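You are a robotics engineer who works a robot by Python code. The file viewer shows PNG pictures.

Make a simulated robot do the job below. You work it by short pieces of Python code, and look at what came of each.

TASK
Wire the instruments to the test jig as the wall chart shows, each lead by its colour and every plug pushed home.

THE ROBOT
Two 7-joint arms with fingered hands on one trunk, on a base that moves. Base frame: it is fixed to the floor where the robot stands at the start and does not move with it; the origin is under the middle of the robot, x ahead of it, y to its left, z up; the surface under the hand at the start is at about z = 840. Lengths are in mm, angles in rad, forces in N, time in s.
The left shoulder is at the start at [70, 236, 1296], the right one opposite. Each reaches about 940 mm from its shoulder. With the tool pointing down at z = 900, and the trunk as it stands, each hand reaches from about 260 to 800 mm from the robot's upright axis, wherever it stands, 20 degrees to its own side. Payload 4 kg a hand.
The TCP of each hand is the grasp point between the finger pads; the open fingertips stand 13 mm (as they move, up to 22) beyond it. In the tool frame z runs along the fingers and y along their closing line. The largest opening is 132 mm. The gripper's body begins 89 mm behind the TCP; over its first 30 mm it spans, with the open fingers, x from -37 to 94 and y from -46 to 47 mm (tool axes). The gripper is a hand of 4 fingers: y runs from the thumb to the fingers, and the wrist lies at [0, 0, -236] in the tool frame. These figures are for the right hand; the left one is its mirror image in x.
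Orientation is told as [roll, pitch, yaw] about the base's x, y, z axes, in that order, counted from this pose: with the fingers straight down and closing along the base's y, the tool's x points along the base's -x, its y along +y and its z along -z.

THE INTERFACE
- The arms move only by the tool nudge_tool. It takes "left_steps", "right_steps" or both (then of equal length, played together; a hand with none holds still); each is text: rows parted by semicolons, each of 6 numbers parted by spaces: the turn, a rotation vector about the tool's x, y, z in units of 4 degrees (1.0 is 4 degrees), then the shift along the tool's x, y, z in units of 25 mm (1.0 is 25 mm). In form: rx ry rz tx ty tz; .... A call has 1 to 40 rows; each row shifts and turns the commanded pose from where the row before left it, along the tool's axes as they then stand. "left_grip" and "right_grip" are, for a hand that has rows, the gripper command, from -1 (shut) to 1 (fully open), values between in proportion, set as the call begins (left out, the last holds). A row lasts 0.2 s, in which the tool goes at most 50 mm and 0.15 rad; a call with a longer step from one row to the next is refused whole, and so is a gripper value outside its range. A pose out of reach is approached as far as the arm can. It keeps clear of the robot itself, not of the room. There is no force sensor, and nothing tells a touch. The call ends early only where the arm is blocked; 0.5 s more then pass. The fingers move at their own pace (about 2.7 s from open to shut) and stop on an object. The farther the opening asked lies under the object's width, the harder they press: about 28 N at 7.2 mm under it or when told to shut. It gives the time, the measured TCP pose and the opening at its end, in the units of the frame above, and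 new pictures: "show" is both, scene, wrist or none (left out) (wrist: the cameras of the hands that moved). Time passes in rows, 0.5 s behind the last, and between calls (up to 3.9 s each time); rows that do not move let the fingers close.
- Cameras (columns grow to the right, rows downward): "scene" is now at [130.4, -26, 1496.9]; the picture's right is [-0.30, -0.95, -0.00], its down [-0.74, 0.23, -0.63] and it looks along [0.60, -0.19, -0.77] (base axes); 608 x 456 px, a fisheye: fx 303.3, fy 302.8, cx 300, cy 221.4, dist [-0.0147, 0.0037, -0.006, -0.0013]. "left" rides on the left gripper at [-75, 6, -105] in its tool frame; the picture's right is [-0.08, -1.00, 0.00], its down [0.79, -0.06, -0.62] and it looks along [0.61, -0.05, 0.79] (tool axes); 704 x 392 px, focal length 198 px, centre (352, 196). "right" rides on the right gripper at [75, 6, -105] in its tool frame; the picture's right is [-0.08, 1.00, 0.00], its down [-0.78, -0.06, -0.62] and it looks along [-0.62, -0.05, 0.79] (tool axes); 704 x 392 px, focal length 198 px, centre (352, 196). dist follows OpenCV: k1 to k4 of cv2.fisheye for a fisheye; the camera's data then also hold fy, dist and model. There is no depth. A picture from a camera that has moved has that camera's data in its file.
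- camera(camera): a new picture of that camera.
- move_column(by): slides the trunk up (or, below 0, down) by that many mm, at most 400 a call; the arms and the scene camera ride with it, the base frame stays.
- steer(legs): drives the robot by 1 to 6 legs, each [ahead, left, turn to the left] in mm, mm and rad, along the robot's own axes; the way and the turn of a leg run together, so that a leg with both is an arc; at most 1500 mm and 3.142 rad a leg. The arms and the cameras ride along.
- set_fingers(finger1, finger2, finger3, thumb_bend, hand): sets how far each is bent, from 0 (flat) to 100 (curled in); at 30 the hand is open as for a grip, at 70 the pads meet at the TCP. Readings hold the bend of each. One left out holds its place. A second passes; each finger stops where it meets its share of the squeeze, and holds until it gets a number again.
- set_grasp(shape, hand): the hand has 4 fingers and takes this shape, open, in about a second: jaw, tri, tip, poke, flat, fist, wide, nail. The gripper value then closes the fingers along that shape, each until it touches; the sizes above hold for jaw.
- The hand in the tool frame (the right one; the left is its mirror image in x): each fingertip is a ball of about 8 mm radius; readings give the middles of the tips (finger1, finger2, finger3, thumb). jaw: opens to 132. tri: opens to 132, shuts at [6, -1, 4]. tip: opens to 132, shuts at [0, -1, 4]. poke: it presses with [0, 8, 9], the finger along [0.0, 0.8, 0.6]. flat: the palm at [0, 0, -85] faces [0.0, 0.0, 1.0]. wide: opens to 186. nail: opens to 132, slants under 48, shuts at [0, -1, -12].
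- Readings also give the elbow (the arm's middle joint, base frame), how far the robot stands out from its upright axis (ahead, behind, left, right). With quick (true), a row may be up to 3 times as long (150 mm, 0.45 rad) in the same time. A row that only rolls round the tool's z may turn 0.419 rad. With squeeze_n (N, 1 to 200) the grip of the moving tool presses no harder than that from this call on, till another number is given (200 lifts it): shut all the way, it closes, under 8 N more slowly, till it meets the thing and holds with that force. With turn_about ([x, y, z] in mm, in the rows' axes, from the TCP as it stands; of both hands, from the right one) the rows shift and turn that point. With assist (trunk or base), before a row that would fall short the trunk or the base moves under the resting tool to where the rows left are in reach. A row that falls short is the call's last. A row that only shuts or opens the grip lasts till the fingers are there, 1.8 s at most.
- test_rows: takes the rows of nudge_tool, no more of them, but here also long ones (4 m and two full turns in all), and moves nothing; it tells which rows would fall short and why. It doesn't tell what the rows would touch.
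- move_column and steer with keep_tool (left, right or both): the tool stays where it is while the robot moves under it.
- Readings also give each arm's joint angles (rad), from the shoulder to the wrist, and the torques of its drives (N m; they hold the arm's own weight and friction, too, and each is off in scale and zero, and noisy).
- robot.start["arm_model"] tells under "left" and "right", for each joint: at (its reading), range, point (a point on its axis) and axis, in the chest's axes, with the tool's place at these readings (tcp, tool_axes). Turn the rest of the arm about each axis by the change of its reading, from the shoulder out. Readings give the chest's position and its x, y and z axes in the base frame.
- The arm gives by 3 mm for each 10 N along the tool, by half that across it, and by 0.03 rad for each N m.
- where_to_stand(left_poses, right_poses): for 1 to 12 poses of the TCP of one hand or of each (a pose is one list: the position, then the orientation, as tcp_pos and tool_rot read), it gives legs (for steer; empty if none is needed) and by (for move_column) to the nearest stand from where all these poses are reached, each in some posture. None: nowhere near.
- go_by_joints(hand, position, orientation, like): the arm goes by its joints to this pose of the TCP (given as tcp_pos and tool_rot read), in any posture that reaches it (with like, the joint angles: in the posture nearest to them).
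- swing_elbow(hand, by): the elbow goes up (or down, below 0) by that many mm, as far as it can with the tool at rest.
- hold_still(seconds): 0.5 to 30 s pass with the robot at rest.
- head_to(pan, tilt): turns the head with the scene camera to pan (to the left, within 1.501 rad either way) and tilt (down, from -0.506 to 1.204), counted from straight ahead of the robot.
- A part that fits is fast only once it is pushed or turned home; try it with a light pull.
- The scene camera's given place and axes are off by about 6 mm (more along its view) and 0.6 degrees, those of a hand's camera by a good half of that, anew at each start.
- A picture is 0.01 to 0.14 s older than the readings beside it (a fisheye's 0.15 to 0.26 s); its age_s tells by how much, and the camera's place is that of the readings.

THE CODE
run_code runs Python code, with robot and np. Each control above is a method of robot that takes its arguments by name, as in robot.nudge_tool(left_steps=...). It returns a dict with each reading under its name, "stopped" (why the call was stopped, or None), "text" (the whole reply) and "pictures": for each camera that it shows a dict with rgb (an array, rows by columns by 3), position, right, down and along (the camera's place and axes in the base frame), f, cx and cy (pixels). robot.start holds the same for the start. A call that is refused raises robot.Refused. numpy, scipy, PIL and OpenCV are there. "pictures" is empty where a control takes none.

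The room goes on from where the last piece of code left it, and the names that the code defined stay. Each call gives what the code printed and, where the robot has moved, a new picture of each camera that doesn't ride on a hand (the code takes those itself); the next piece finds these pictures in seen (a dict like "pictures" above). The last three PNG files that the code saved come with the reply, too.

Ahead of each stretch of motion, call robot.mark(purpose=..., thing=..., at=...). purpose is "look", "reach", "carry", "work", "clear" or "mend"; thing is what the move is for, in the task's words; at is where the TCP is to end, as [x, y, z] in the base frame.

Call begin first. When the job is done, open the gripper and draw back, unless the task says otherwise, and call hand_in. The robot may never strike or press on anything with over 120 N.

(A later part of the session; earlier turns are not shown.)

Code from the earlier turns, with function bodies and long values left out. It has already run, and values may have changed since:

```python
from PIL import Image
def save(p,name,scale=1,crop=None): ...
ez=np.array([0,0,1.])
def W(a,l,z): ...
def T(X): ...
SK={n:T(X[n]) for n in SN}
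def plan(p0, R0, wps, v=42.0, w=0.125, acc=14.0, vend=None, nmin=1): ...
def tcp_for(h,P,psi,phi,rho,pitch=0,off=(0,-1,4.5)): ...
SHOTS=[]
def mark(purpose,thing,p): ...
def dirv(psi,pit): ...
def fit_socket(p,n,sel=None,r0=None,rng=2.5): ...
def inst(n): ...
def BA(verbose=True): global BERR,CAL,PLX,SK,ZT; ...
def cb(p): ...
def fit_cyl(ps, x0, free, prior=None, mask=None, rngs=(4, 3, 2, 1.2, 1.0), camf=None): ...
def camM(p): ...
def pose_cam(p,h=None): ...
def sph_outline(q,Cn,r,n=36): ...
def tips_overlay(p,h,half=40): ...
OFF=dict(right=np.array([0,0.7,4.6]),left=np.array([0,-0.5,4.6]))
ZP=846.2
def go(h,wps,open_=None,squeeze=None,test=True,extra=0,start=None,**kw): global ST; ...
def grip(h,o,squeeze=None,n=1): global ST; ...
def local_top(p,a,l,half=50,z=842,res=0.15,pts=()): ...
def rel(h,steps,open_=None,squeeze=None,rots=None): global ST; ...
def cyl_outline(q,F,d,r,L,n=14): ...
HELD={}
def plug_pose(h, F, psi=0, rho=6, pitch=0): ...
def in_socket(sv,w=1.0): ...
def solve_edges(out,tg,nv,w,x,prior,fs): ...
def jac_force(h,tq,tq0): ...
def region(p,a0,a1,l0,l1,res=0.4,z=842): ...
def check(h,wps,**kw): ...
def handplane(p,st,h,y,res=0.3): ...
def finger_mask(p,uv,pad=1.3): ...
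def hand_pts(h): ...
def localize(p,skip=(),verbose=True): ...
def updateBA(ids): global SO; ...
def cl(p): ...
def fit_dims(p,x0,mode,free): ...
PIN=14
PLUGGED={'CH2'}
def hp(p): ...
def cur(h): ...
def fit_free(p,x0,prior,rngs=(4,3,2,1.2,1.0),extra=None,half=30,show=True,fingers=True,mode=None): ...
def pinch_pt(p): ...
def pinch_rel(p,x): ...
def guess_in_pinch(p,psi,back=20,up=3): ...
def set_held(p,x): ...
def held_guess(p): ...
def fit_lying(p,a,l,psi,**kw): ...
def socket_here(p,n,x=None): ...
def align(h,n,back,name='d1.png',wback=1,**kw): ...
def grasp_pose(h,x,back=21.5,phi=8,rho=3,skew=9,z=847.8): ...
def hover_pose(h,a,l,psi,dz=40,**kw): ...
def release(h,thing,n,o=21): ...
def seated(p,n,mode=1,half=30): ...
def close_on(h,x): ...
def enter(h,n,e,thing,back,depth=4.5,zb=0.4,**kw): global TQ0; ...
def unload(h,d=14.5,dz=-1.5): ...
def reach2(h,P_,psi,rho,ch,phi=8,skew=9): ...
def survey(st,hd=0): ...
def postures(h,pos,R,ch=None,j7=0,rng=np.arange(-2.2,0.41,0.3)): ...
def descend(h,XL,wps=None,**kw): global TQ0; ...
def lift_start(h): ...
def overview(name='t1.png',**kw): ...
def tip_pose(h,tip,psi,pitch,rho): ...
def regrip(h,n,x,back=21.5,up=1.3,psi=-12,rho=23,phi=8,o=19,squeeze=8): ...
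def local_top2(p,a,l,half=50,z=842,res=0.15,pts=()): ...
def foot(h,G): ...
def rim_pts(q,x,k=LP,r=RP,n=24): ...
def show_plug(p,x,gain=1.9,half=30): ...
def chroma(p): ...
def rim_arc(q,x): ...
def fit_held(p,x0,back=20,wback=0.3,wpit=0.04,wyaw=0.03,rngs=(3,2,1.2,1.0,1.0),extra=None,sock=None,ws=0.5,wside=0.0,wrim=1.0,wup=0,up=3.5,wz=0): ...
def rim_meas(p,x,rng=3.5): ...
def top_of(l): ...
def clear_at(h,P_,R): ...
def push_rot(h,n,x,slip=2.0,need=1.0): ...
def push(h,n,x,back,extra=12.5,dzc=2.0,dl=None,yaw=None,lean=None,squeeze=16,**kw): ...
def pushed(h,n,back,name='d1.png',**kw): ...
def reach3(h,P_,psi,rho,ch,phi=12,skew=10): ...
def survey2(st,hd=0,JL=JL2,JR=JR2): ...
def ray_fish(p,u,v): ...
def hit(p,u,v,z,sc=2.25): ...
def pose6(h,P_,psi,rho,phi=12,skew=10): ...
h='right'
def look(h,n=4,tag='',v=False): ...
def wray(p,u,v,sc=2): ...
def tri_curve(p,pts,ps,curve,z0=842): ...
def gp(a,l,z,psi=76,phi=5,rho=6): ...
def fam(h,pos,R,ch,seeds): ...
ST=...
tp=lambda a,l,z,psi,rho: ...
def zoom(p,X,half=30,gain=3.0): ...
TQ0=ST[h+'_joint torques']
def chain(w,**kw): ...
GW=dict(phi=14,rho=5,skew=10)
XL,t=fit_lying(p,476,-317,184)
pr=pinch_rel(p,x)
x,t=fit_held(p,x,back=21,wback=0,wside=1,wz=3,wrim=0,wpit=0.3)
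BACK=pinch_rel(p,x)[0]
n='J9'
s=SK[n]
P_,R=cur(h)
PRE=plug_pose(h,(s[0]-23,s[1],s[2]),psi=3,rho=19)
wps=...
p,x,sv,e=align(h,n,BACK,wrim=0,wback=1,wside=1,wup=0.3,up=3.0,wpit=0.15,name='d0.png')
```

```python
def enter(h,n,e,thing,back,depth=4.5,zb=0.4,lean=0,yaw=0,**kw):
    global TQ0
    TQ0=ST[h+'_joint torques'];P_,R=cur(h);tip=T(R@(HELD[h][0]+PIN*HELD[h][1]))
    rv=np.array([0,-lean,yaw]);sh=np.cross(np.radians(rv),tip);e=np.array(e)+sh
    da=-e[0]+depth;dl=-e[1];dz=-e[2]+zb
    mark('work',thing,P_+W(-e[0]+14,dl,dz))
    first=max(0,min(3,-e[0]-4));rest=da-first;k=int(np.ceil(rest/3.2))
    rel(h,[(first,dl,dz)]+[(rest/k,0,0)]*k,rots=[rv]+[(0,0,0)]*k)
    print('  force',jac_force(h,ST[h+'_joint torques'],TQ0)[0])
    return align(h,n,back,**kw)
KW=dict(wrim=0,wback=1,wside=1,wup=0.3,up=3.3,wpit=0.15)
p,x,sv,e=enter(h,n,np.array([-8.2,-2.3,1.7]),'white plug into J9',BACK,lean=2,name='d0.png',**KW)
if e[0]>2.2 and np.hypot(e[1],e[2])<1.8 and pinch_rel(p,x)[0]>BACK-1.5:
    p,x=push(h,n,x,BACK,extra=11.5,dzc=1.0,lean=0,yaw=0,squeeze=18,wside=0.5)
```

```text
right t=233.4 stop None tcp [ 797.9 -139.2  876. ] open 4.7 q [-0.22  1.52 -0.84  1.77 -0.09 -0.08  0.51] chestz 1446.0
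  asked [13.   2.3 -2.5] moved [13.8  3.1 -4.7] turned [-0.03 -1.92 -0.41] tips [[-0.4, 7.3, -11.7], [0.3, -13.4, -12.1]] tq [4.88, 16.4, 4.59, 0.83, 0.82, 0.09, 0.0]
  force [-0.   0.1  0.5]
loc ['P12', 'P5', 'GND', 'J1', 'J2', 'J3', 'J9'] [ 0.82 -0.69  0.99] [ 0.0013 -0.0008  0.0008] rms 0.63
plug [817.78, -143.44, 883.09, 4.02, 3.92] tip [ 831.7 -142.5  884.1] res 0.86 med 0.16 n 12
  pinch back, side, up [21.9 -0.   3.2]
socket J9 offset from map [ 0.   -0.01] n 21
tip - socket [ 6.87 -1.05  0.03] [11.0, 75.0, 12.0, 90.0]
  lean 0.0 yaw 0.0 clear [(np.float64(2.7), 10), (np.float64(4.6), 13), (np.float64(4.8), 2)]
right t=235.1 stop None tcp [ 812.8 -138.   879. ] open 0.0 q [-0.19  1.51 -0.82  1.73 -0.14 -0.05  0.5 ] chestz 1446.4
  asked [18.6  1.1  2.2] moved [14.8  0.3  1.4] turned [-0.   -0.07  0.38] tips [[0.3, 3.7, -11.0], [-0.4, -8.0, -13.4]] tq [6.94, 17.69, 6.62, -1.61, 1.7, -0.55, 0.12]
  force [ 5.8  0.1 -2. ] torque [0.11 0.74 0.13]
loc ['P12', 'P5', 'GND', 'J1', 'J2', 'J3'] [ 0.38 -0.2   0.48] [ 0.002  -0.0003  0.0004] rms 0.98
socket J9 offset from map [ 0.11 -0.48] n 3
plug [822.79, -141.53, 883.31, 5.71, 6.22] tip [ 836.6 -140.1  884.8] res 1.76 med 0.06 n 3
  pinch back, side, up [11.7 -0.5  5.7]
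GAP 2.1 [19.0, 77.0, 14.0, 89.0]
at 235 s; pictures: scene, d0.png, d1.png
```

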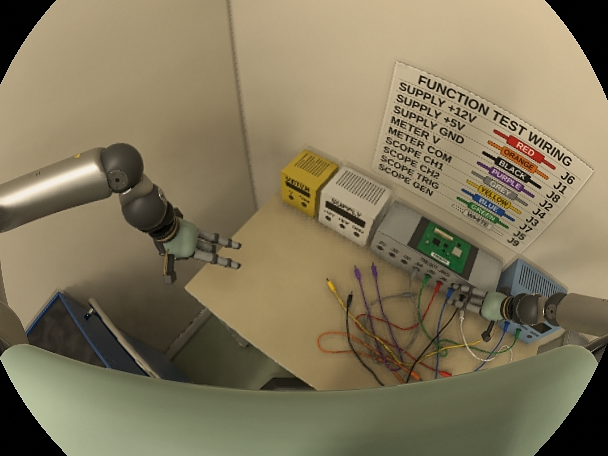

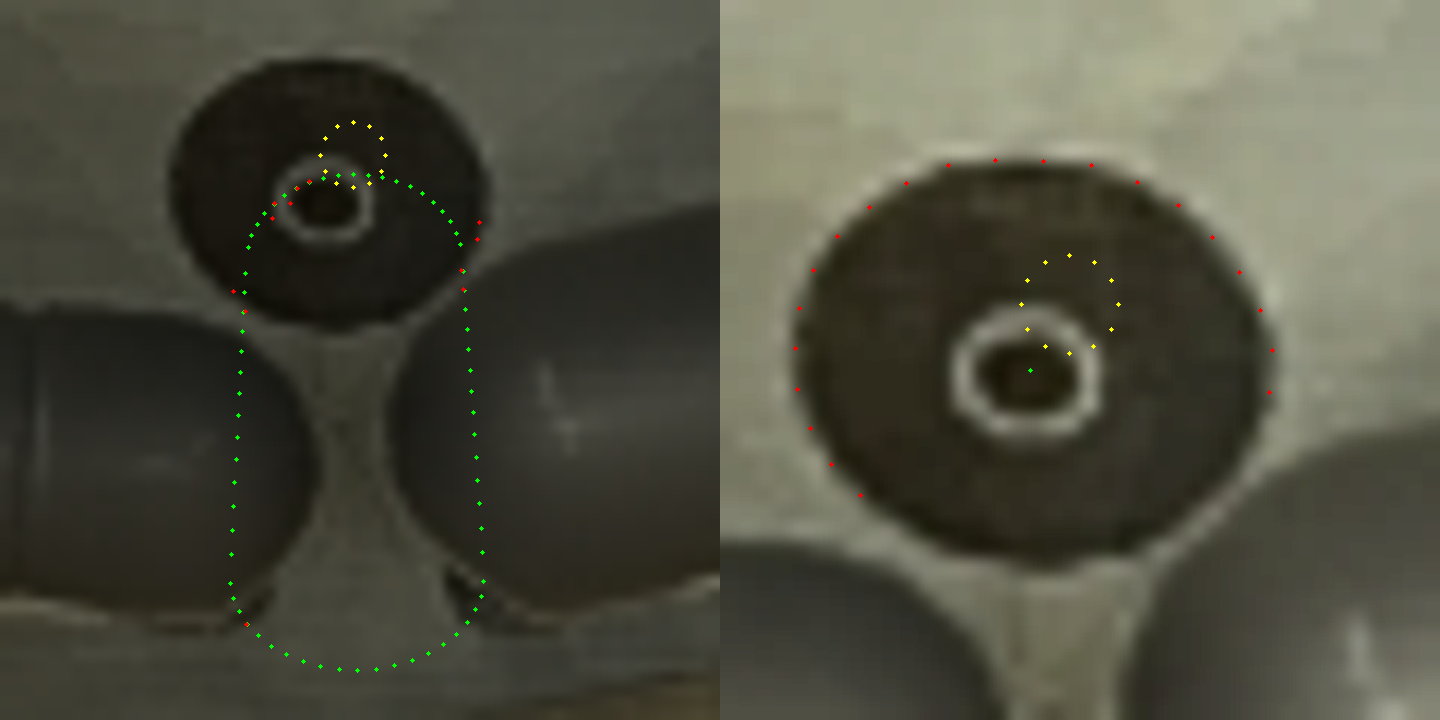

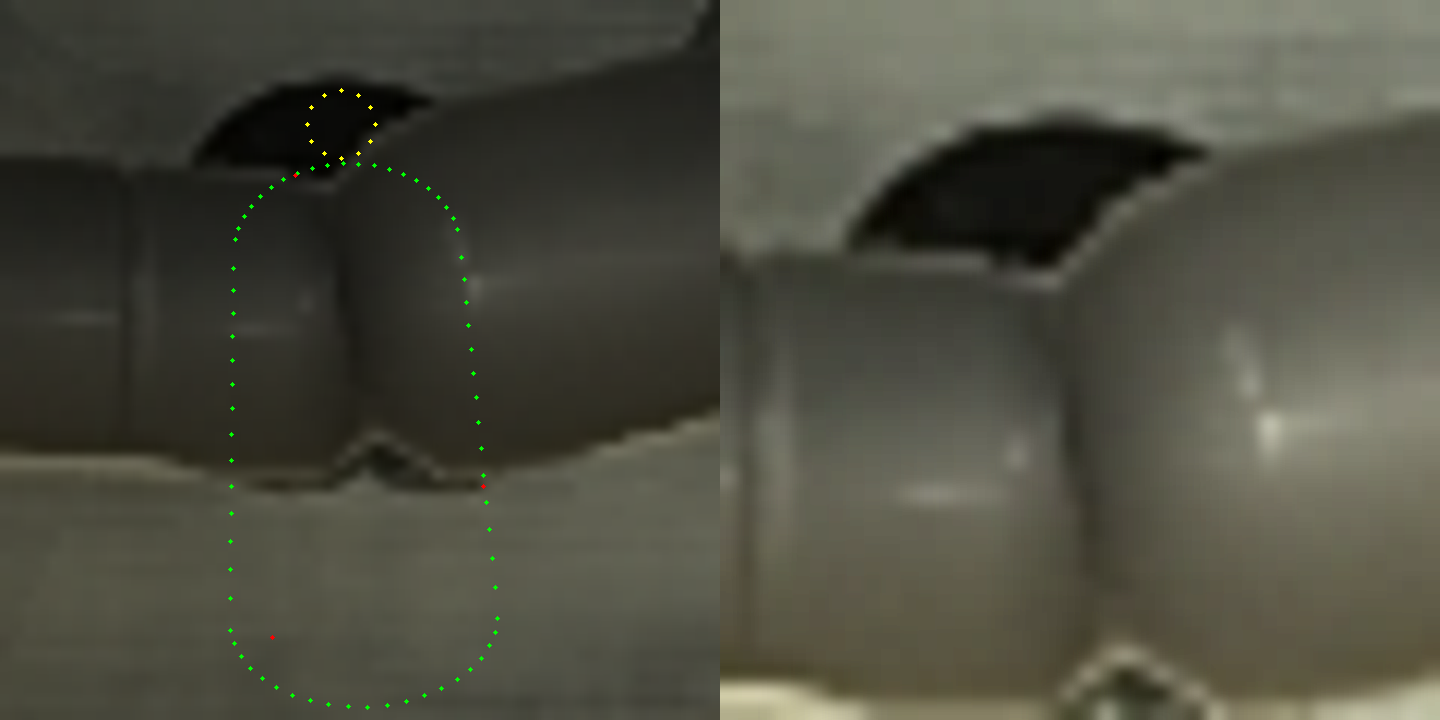

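```python
HELD.pop(h,None)
pe=SHOTS[-2];save(pe,'r0.png',2);save(p,'r1.png',2);ps=overview()
```

```text
at 235 s; pictures: r0.png, r1.png, t1.png
```

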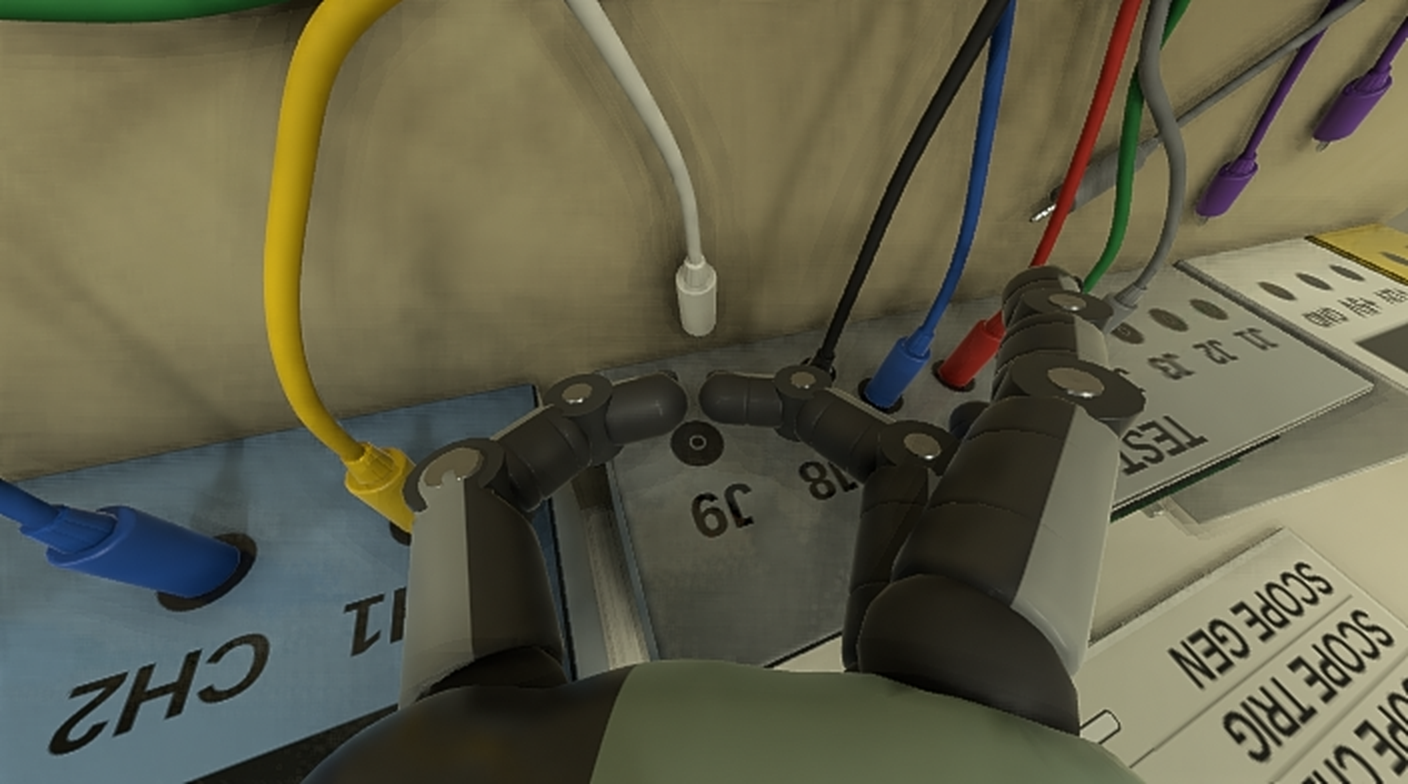

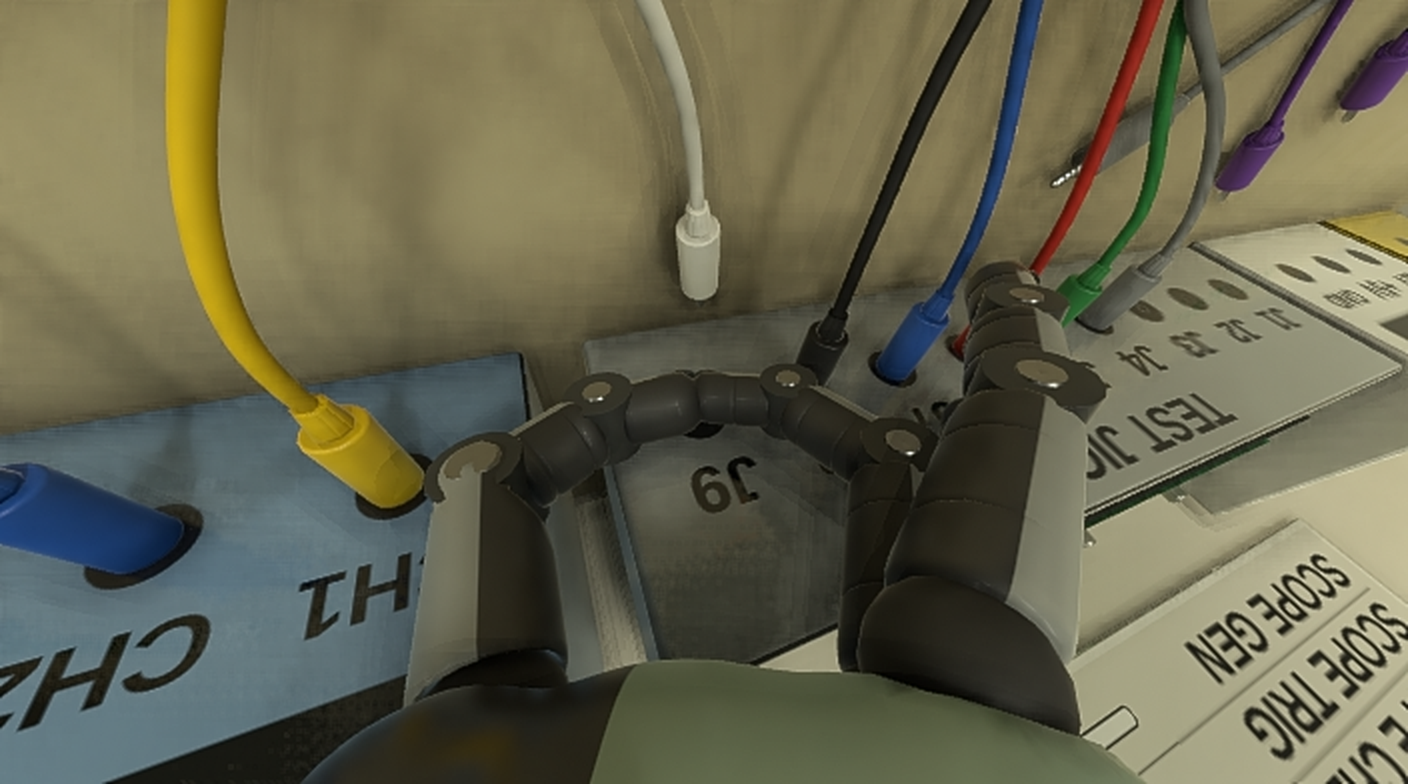

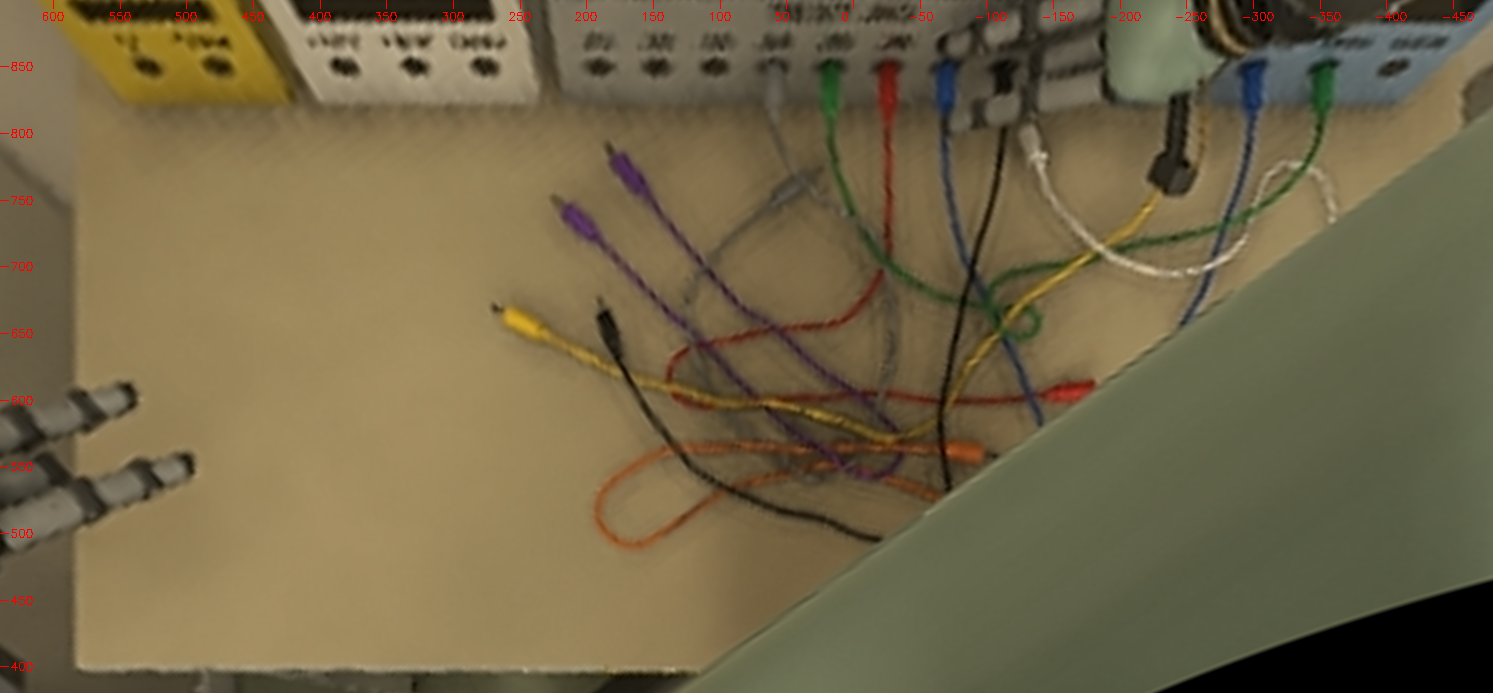

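```python
def bp(p,u,v,z,sc=2):
    o,r=wray(p,u,v,sc);return T(o+r*(z-o[2])/r[2])
F=bp(p,699,288,846.2);Tl=bp(p,698,228,847);print(F,Tl)
ps_=np.degrees(np.arctan2(F[1]-Tl[1],F[0]-Tl[0]))
x,t=fit_free(p,[*F,ps_,-3],lambda y:np.array([(y[2]-ZP)*1.0,(y[4]+2)*0.05]),rngs=(5,3,2,1.2,1),mode=0)
x2,t2=fit_free(pe,x,lambda y:np.array([(y[2]-ZP)*1.0,(y[4]+2)*0.05]),rngs=(5,3,2,1.2,1),mode=0)
Image.fromarray(np.hstack([show_plug(p,x,1.6),show_plug(pe,x2,1.6)])).save('d1.png')
def links(h,ft=None):
    ft=np.array(ft if ft is not None else ST[h+'_fingertips']);L=[]
    L+=[(ft[1],ft[1]+[0,22,-5],8.5),(ft[1]+[0,22,-5],ft[1]+[0,40,-32],10),(ft[3],ft[3]+[0,-22,-2],9.5),(ft[3]+[0,-22,-2],ft[3]+[0,-42,-32],11.5)]
    for i in(0,2):
        xx=ft[i][0];k=np.array([xx,min(92,ft[i][1]+2),-25 if ft[i][1]>92 else -18]);L+=[(ft[i],k,9),(k,np.array([xx,70,-48]),10.5)]
    return L
def clear_plugs(h,G,ft=None,skip=()):
    out=[]
    for n_ in PLUGGED:
        if n_ in skip: continue
        s=SK[n_];best=1e9
        for j,(a_,b_,r) in enumerate(links(h,ft)):
            for u in np.linspace(0,1,7):
                v=T(G[0]+G[1]@(a_+(b_-a_)*u))
                for a0,a1,rp in((s[0]-26.8,s[0],6.2),(s[0]-36,s[0]-26.8,4)):
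                    da=max(a0-v[0],0);dr=max(np.hypot(v[1]-s[1],v[2]-s[2])-rp,0);d=np.hypot(da,dr)-r
                    if d<best:best=d;bj=j
        if best<25:out.append((n_,round(best,1),bj))
    return out
m_=1;FTO=[[22.6,101,-11],[0,18,-11],[-22.9,101,-11],[0,-20,-12.5]]
for sk in (4,10,16):
    G=grasp_pose(h,x,phi=14,rho=5,skew=sk)
    print(sk,[min([d for _,d,_ in clear_plugs(h,(G[0]+dz*ez,G[1]),FTO)]+[99]) for dz in (0,10,20,30,40)],clear_plugs(h,G,FTO),[(round(a,1),i) for a,i in clear_at(h,*G)[:2]])
```

```text
[ 803.43652617 -129.85376525  846.2       ] [ 780.04231944 -133.05111628  847.        ]
plug [801.51, -130.22, 846.58, 12.49, -14.53] tip [ 814.7 -127.3  843.1] res 0.21 med 0.15 n 54
plug [801.6, -129.97, 846.59, 12.92, -14.5] tip [ 814.8 -126.9  843.1] res 0.18 med 0.15 n 54
4 [np.float64(4.2), np.float64(6.0), np.float64(9.7), np.float64(8.7), np.float64(9.4)] [('J6', np.float64(17.4), 7), ('J7', np.float64(4.2), 7), ('CH1', np.float64(13.3), 3), ('J8', np.float64(19.2), 1)] [(np.float64(22.6), 10), (np.float64(24.7), 14)]
10 [np.float64(11.9), np.float64(12.1), np.float64(13.8), np.float64(11.3), np.float64(11.9)] [('J6', np.float64(24.5), 7), ('J7', np.float64(11.9), 7), ('CH1', np.float64(13.7), 3), ('J8', np.float64(22.6), 1)] [(np.float64(19.2), 14), (np.float64(19.9), 10)]
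16 [np.float64(15.8), np.float64(14.3), np.float64(15.8), np.float64(13.8), np.float64(14.1)] [('J7', np.float64(19.3), 7), ('CH1', np.float64(15.8), 3)] [(np.float64(13.9), 14), (np.float64(17.3), 10)]
at 235 s; pictures: d1.png
```

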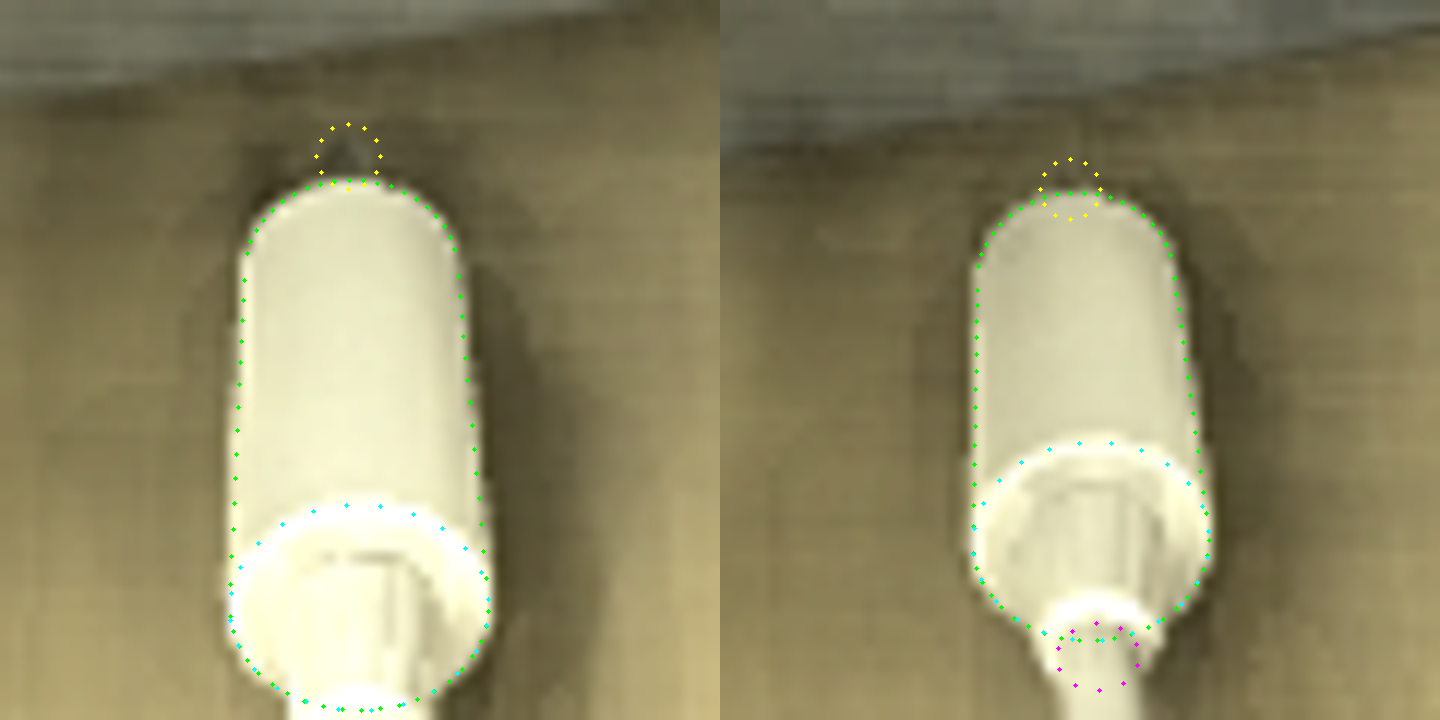

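```python
d=dirv(x[3],x[4]);C=T(W(*x[:3])-22*d);print(C)
gp=lambda a,l,z,psi,phi,rho:tcp_for(h,(a,l,z),psi,phi,rho,off=OFF[h])
P_,R=cur(h);G=gp(C[0],C[1],C[2]+0.3,23,4,6)
wps=[(P_+W(-22,-2,4),R),gp(764,-146,882,20,9,12),gp(763,-146,859,23,4,7),G]
st0=(P_+W(3.5,0,0),R)
check(h,wps);print([min([d_ for _,d_,_ in clear_plugs(h,q_,FTO)]+[99]).__round__(1) for q_ in plan(P_,R,wps,v=14,acc=7)])
mark('mend','white plug',G[0])
go(h,wps,open_=24,v=15,acc=7,start=st0)
p=look(h,v=True);save(p,'r1.png',2)
x,t=fit_free(p,x,lambda y:np.array([(y[2]-846.4)*1.0]),rngs=(6,4,3,2,1.2,1),mode=0);Image.fromarray(np.hstack([t,show_plug(p,x,1.6)])).save('d1.png');print(pinch_rel(p,x))
```

```text
[ 780.72124754 -134.82524395  852.09528775]
  clearance panel 3.0 (6, 10) of 7 bench -1.9
[np.float64(1.4), np.float64(2.3), np.float64(6.5), np.float64(8.8), np.float64(8.2), np.float64(4.2), np.float64(7.0), np.float64(11.5), np.float64(7.1)]
right t=237.4 stop None tcp [ 778.2 -132.   842.7] open 24.5 q [ 0.03  1.3  -0.76  1.66 -0.76 -0.25  0.28] chestz 1446.9
  rows 9 err [-2.5  0.5  0.1] [-0.005  -0.0005 -0.0045] tips [[0.1, 20.4, -10.6], [-0.7, -22.7, -12.5]]
loc ['J1', 'J2', 'J9'] [ 0.56 -0.45  0.37] [ 0.0015 -0.0003 -0.0016] rms 0.47
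plug [800.96, -129.79, 846.89, 12.54, -14.9] tip [ 814.2 -126.9  843.3] res 0.23 med 0.16 n 54
[23.34716704  0.34936941 -0.47274026]
at 237 s; pictures: scene, r1.png, d1.png
```

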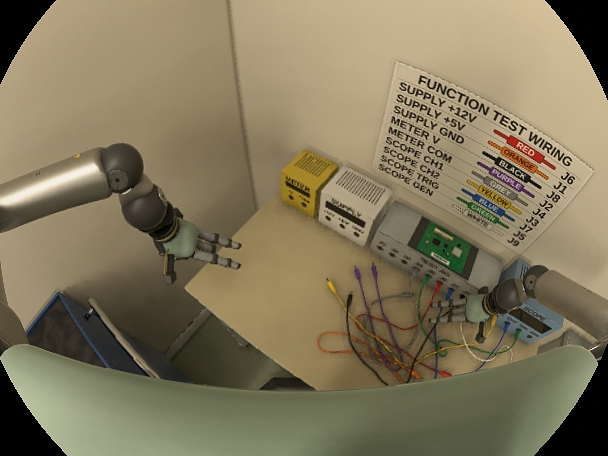

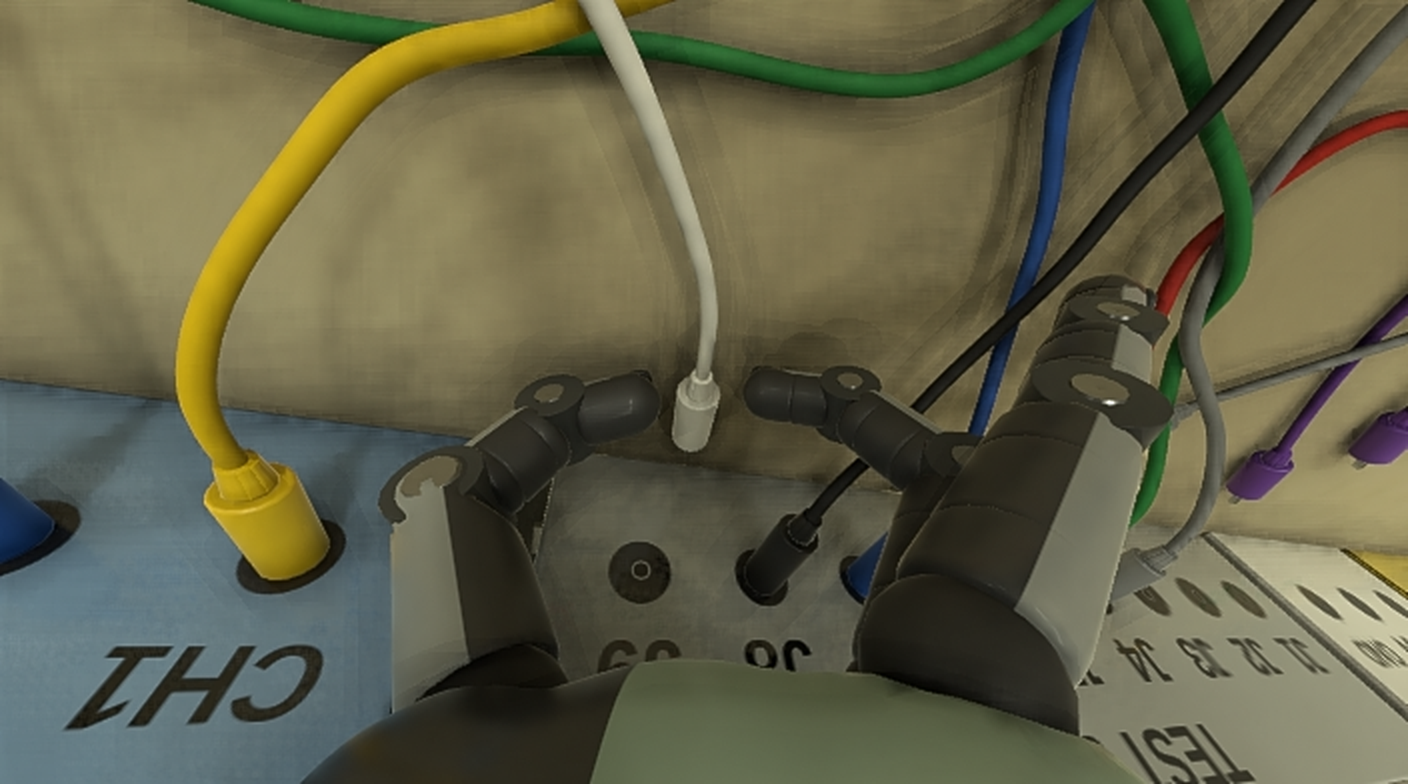

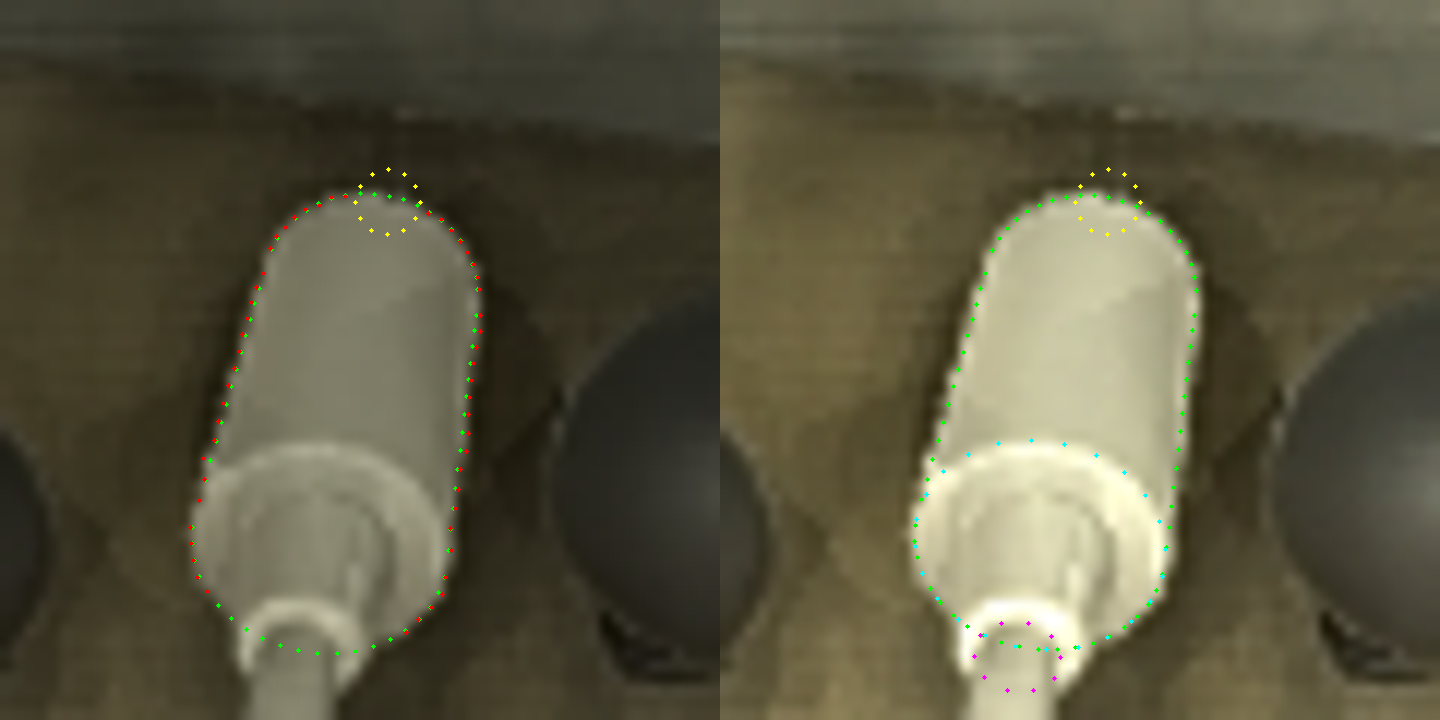

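```python
rel(h,[(1.6,0.4,-0.2)]+[(0,0,0)]*4,open_=0,squeeze=6)
p=look(h);x,t=fit_held(p,x,back=22,wback=0,wside=1,wz=1,wrim=0,wpit=0.1);set_held(p,x);BACK=pinch_rel(p,x)[0];pg=p;xg=x.copy()
print(ST[h+'_bend'])
Image.fromarray(np.hstack([t,show_plug(p,x,1.6)])).save('d0.png')
if 19<BACK<23.5 and abs(pinch_rel(p,x)[2])<3:
    P_,R=cur(h);PRE=plug_pose(h,(s[0]-22,s[1],s[2]),psi=3,rho=19)
    wps=[plug_pose(h,(794,-138,866),psi=10,rho=11,pitch=-9),plug_pose(h,(797,-141,883),psi=4,rho=18,pitch=-1),PRE];check(h,wps)
    print([min([d_ for _,d_,_ in clear_plugs(h,q_)]+[99]).__round__(1) for q_ in plan(P_,R,wps,v=14,acc=7)])
    mark('carry','white plug to J9',PRE[0])
    go(h,wps,v=15,acc=7,squeeze=8)
    KW=dict(wrim=0,wback=0.5,wside=1,wup=0.2,up=1.0,wpit=0.05)
    p,x,sv,e=align(h,n,BACK,name='d1.png',**KW)
```

```text
right t=238.8 stop None tcp [ 780.4 -131.4  841.6] open 8.5 q [ 0.04  1.3  -0.76  1.65 -0.77 -0.25  0.27] chestz 1446.9
  asked [ 1.6  0.4 -0.2] moved [1.3 4.1 0.3] turned [ 0.17 -0.08  0.45] tips [[0.1, 12.3, -9.8], [-0.3, -14.2, -12.5]] tq [8.4, 17.03, 7.05, -0.16, 0.54, -0.74, 0.09]
plug [801.77, -126.61, 846.43, 15.16, -12.08] tip [ 815.  -123.   843.5] res 0.26 med 0.18 n 33
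  pinch back, side, up [22.3  0.1  1.2]
[6.0, 73.0, 5.0, 57.0]
  clearance panel 6.2 (0, 10) of 6 bench 5.5
[np.float64(9.6), np.float64(12.1), np.float64(10.0), np.float64(10.9), np.float64(10.2), np.float64(8.7)]
right t=241.9 stop None tcp [ 784.  -139.4  875.5] open 7.4 q [-0.29  1.54 -0.82  1.81 -0.04 -0.12  0.48] chestz 1447.6
  rows 6 err [ 0.7 -1.1 -0.2] [-0.0056  0.002  -0.002 ] tips [[-0.6, 10.7, -10.9], [-0.3, -14.2, -12.5]]
loc ['COM', 'P12', 'P5', 'GND', 'J1', 'J2', 'J3', 'J9'] [-0.21 -0.23 -0.09] [-0.0005  0.0003 -0.0011] rms 1.58
plug [802.88, -142.48, 883.62, 5.42, -0.95] tip [ 816.8 -141.2  883.4] res 0.19 med 0.10 n 29
  pinch back, side, up [21.9 -0.3  1.3]
socket J9 offset from map [-0.01  0.  ] n 24
tip - socket [-8.03  0.26 -0.65] [22.0, 73.0, 21.0, 89.0]
at 242 s; pictures: scene, d0.png, d1.png
```

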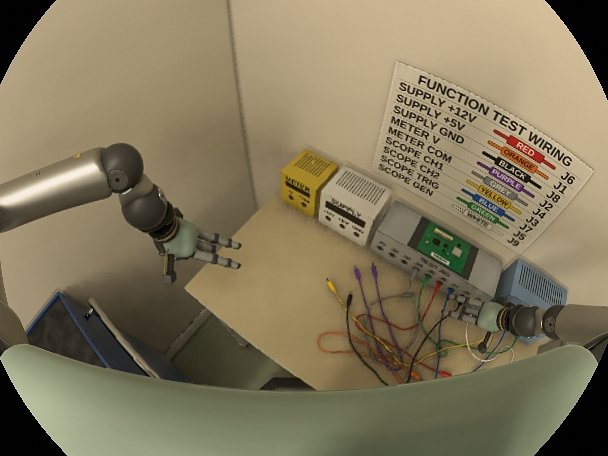

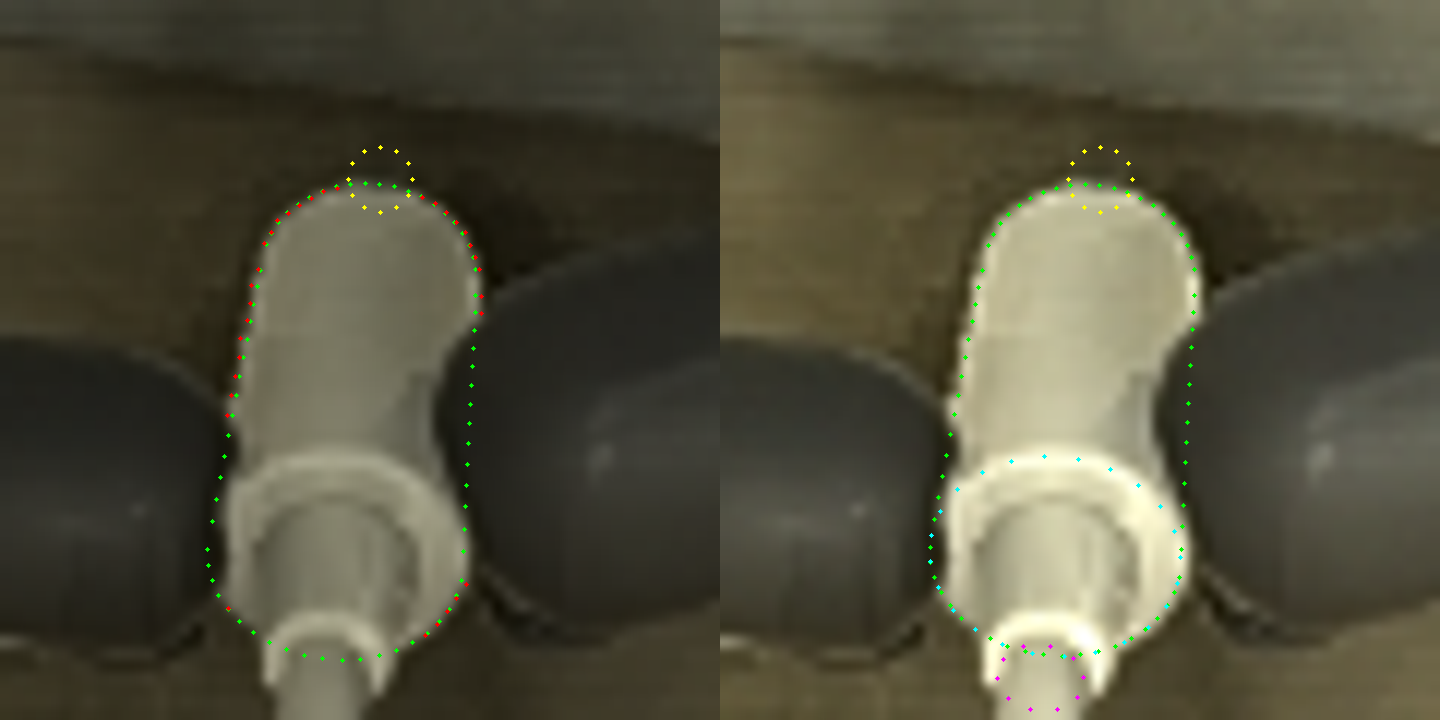

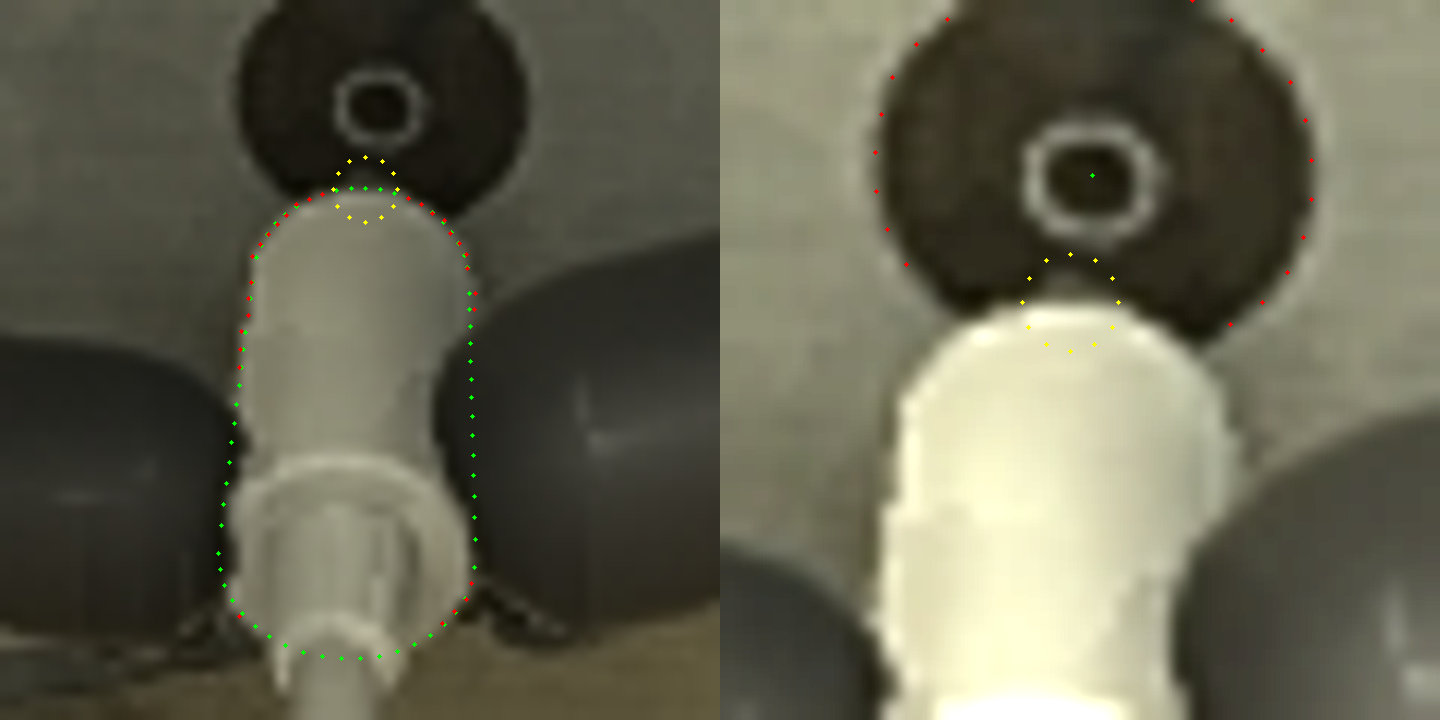

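```python
def held_ok(h):
    ft=ST[h+'_fingertips'];return ft[1][1]-ft[3][1]>22.6
p,x,sv,e=enter(h,n,e+[0.3,0,-0.4],'white plug into J9',BACK,name='d0.png',**KW)
if held_ok(h) and 2.0<e[0]<5.8 and np.hypot(e[1],e[2])<1.8 and pinch_rel(p,x)[0]>BACK-1.8:
    p,x=push(h,n,x,BACK,extra=11.5,dzc=1.3,lean=0,yaw=0,squeeze=18,wside=0.5)
```

```text
right t=243.0 stop None tcp [ 793.5 -140.6  876.5] open 7.3 q [-0.27  1.53 -0.8   1.79 -0.07 -0.1   0.48] chestz 1447.6
  asked [12.2 -0.3  1.4] moved [9.1 0.7 0.5] turned [-0.09 -0.01 -0.02] tips [[-0.6, 10.7, -10.9], [-0.3, -14.2, -12.5]] tq [6.47, 16.86, 5.81, -0.21, 1.3, -0.18, -0.02]
  force [ 1.1 -1.3  4.1]
loc ['P12', 'P5', 'GND', 'J1', 'J2', 'J9'] [ 1.21 -1.66  0.71] [ 0.0011 -0.0008  0.0012] rms 0.36
plug [813.09, -143.17, 885.3, 5.8, 0.3] tip [ 827.  -141.8  885.4] res 0.22 med 0.17 n 30
  pinch back, side, up [21.8 -0.3  1.3]
socket J9 offset from map [-0.03  0.04] n 21
tip - socket [ 2.18 -0.32  1.3 ] [22.0, 73.0, 23.0, 89.0]
  lean 0.0 yaw 0.0 clear [(np.float64(2.2), 2), (np.float64(2.8), 13), (np.float64(2.8), 10)]
right t=244.8 stop None tcp [ 805.8 -137.1  876.6] open 6.7 q [-0.24  1.5  -0.78  1.74 -0.14 -0.07  0.48] chestz 1446.5
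  asked [23.3  1.6  1.4] moved [11.5  2.1 -1. ] turned [-0.01  0.83 -0.18] tips [[-0.6, 10.7, -10.9], [0.2, -13.0, -13.6]] tq [14.76, 22.2, 13.96, -6.02, 5.47, -2.5, -0.1]
  force [18.3 -0.3  3.6] torque [-0.12  0.24  0.07]
loc ['P12', 'P5', 'GND', 'J1', 'J2', 'J3', 'J9'] [ 0.45 -0.37  0.03] [-0.0001 -0.0001  0.0023] rms 0.82
socket J9 offset from map [ 0.   -0.03] n 17
plug [825.41, -141.43, 884.1, 1.57, 3.26] tip [ 839.4 -141.1  884.9] res 0.26 med 0.14 n 29
  pinch back, side, up [22.1 -0.5  3.6]
GAP -0.6 [27.0, 73.0, 26.0, 89.0]
at 245 s; pictures: scene, d0.png, d1.png
```

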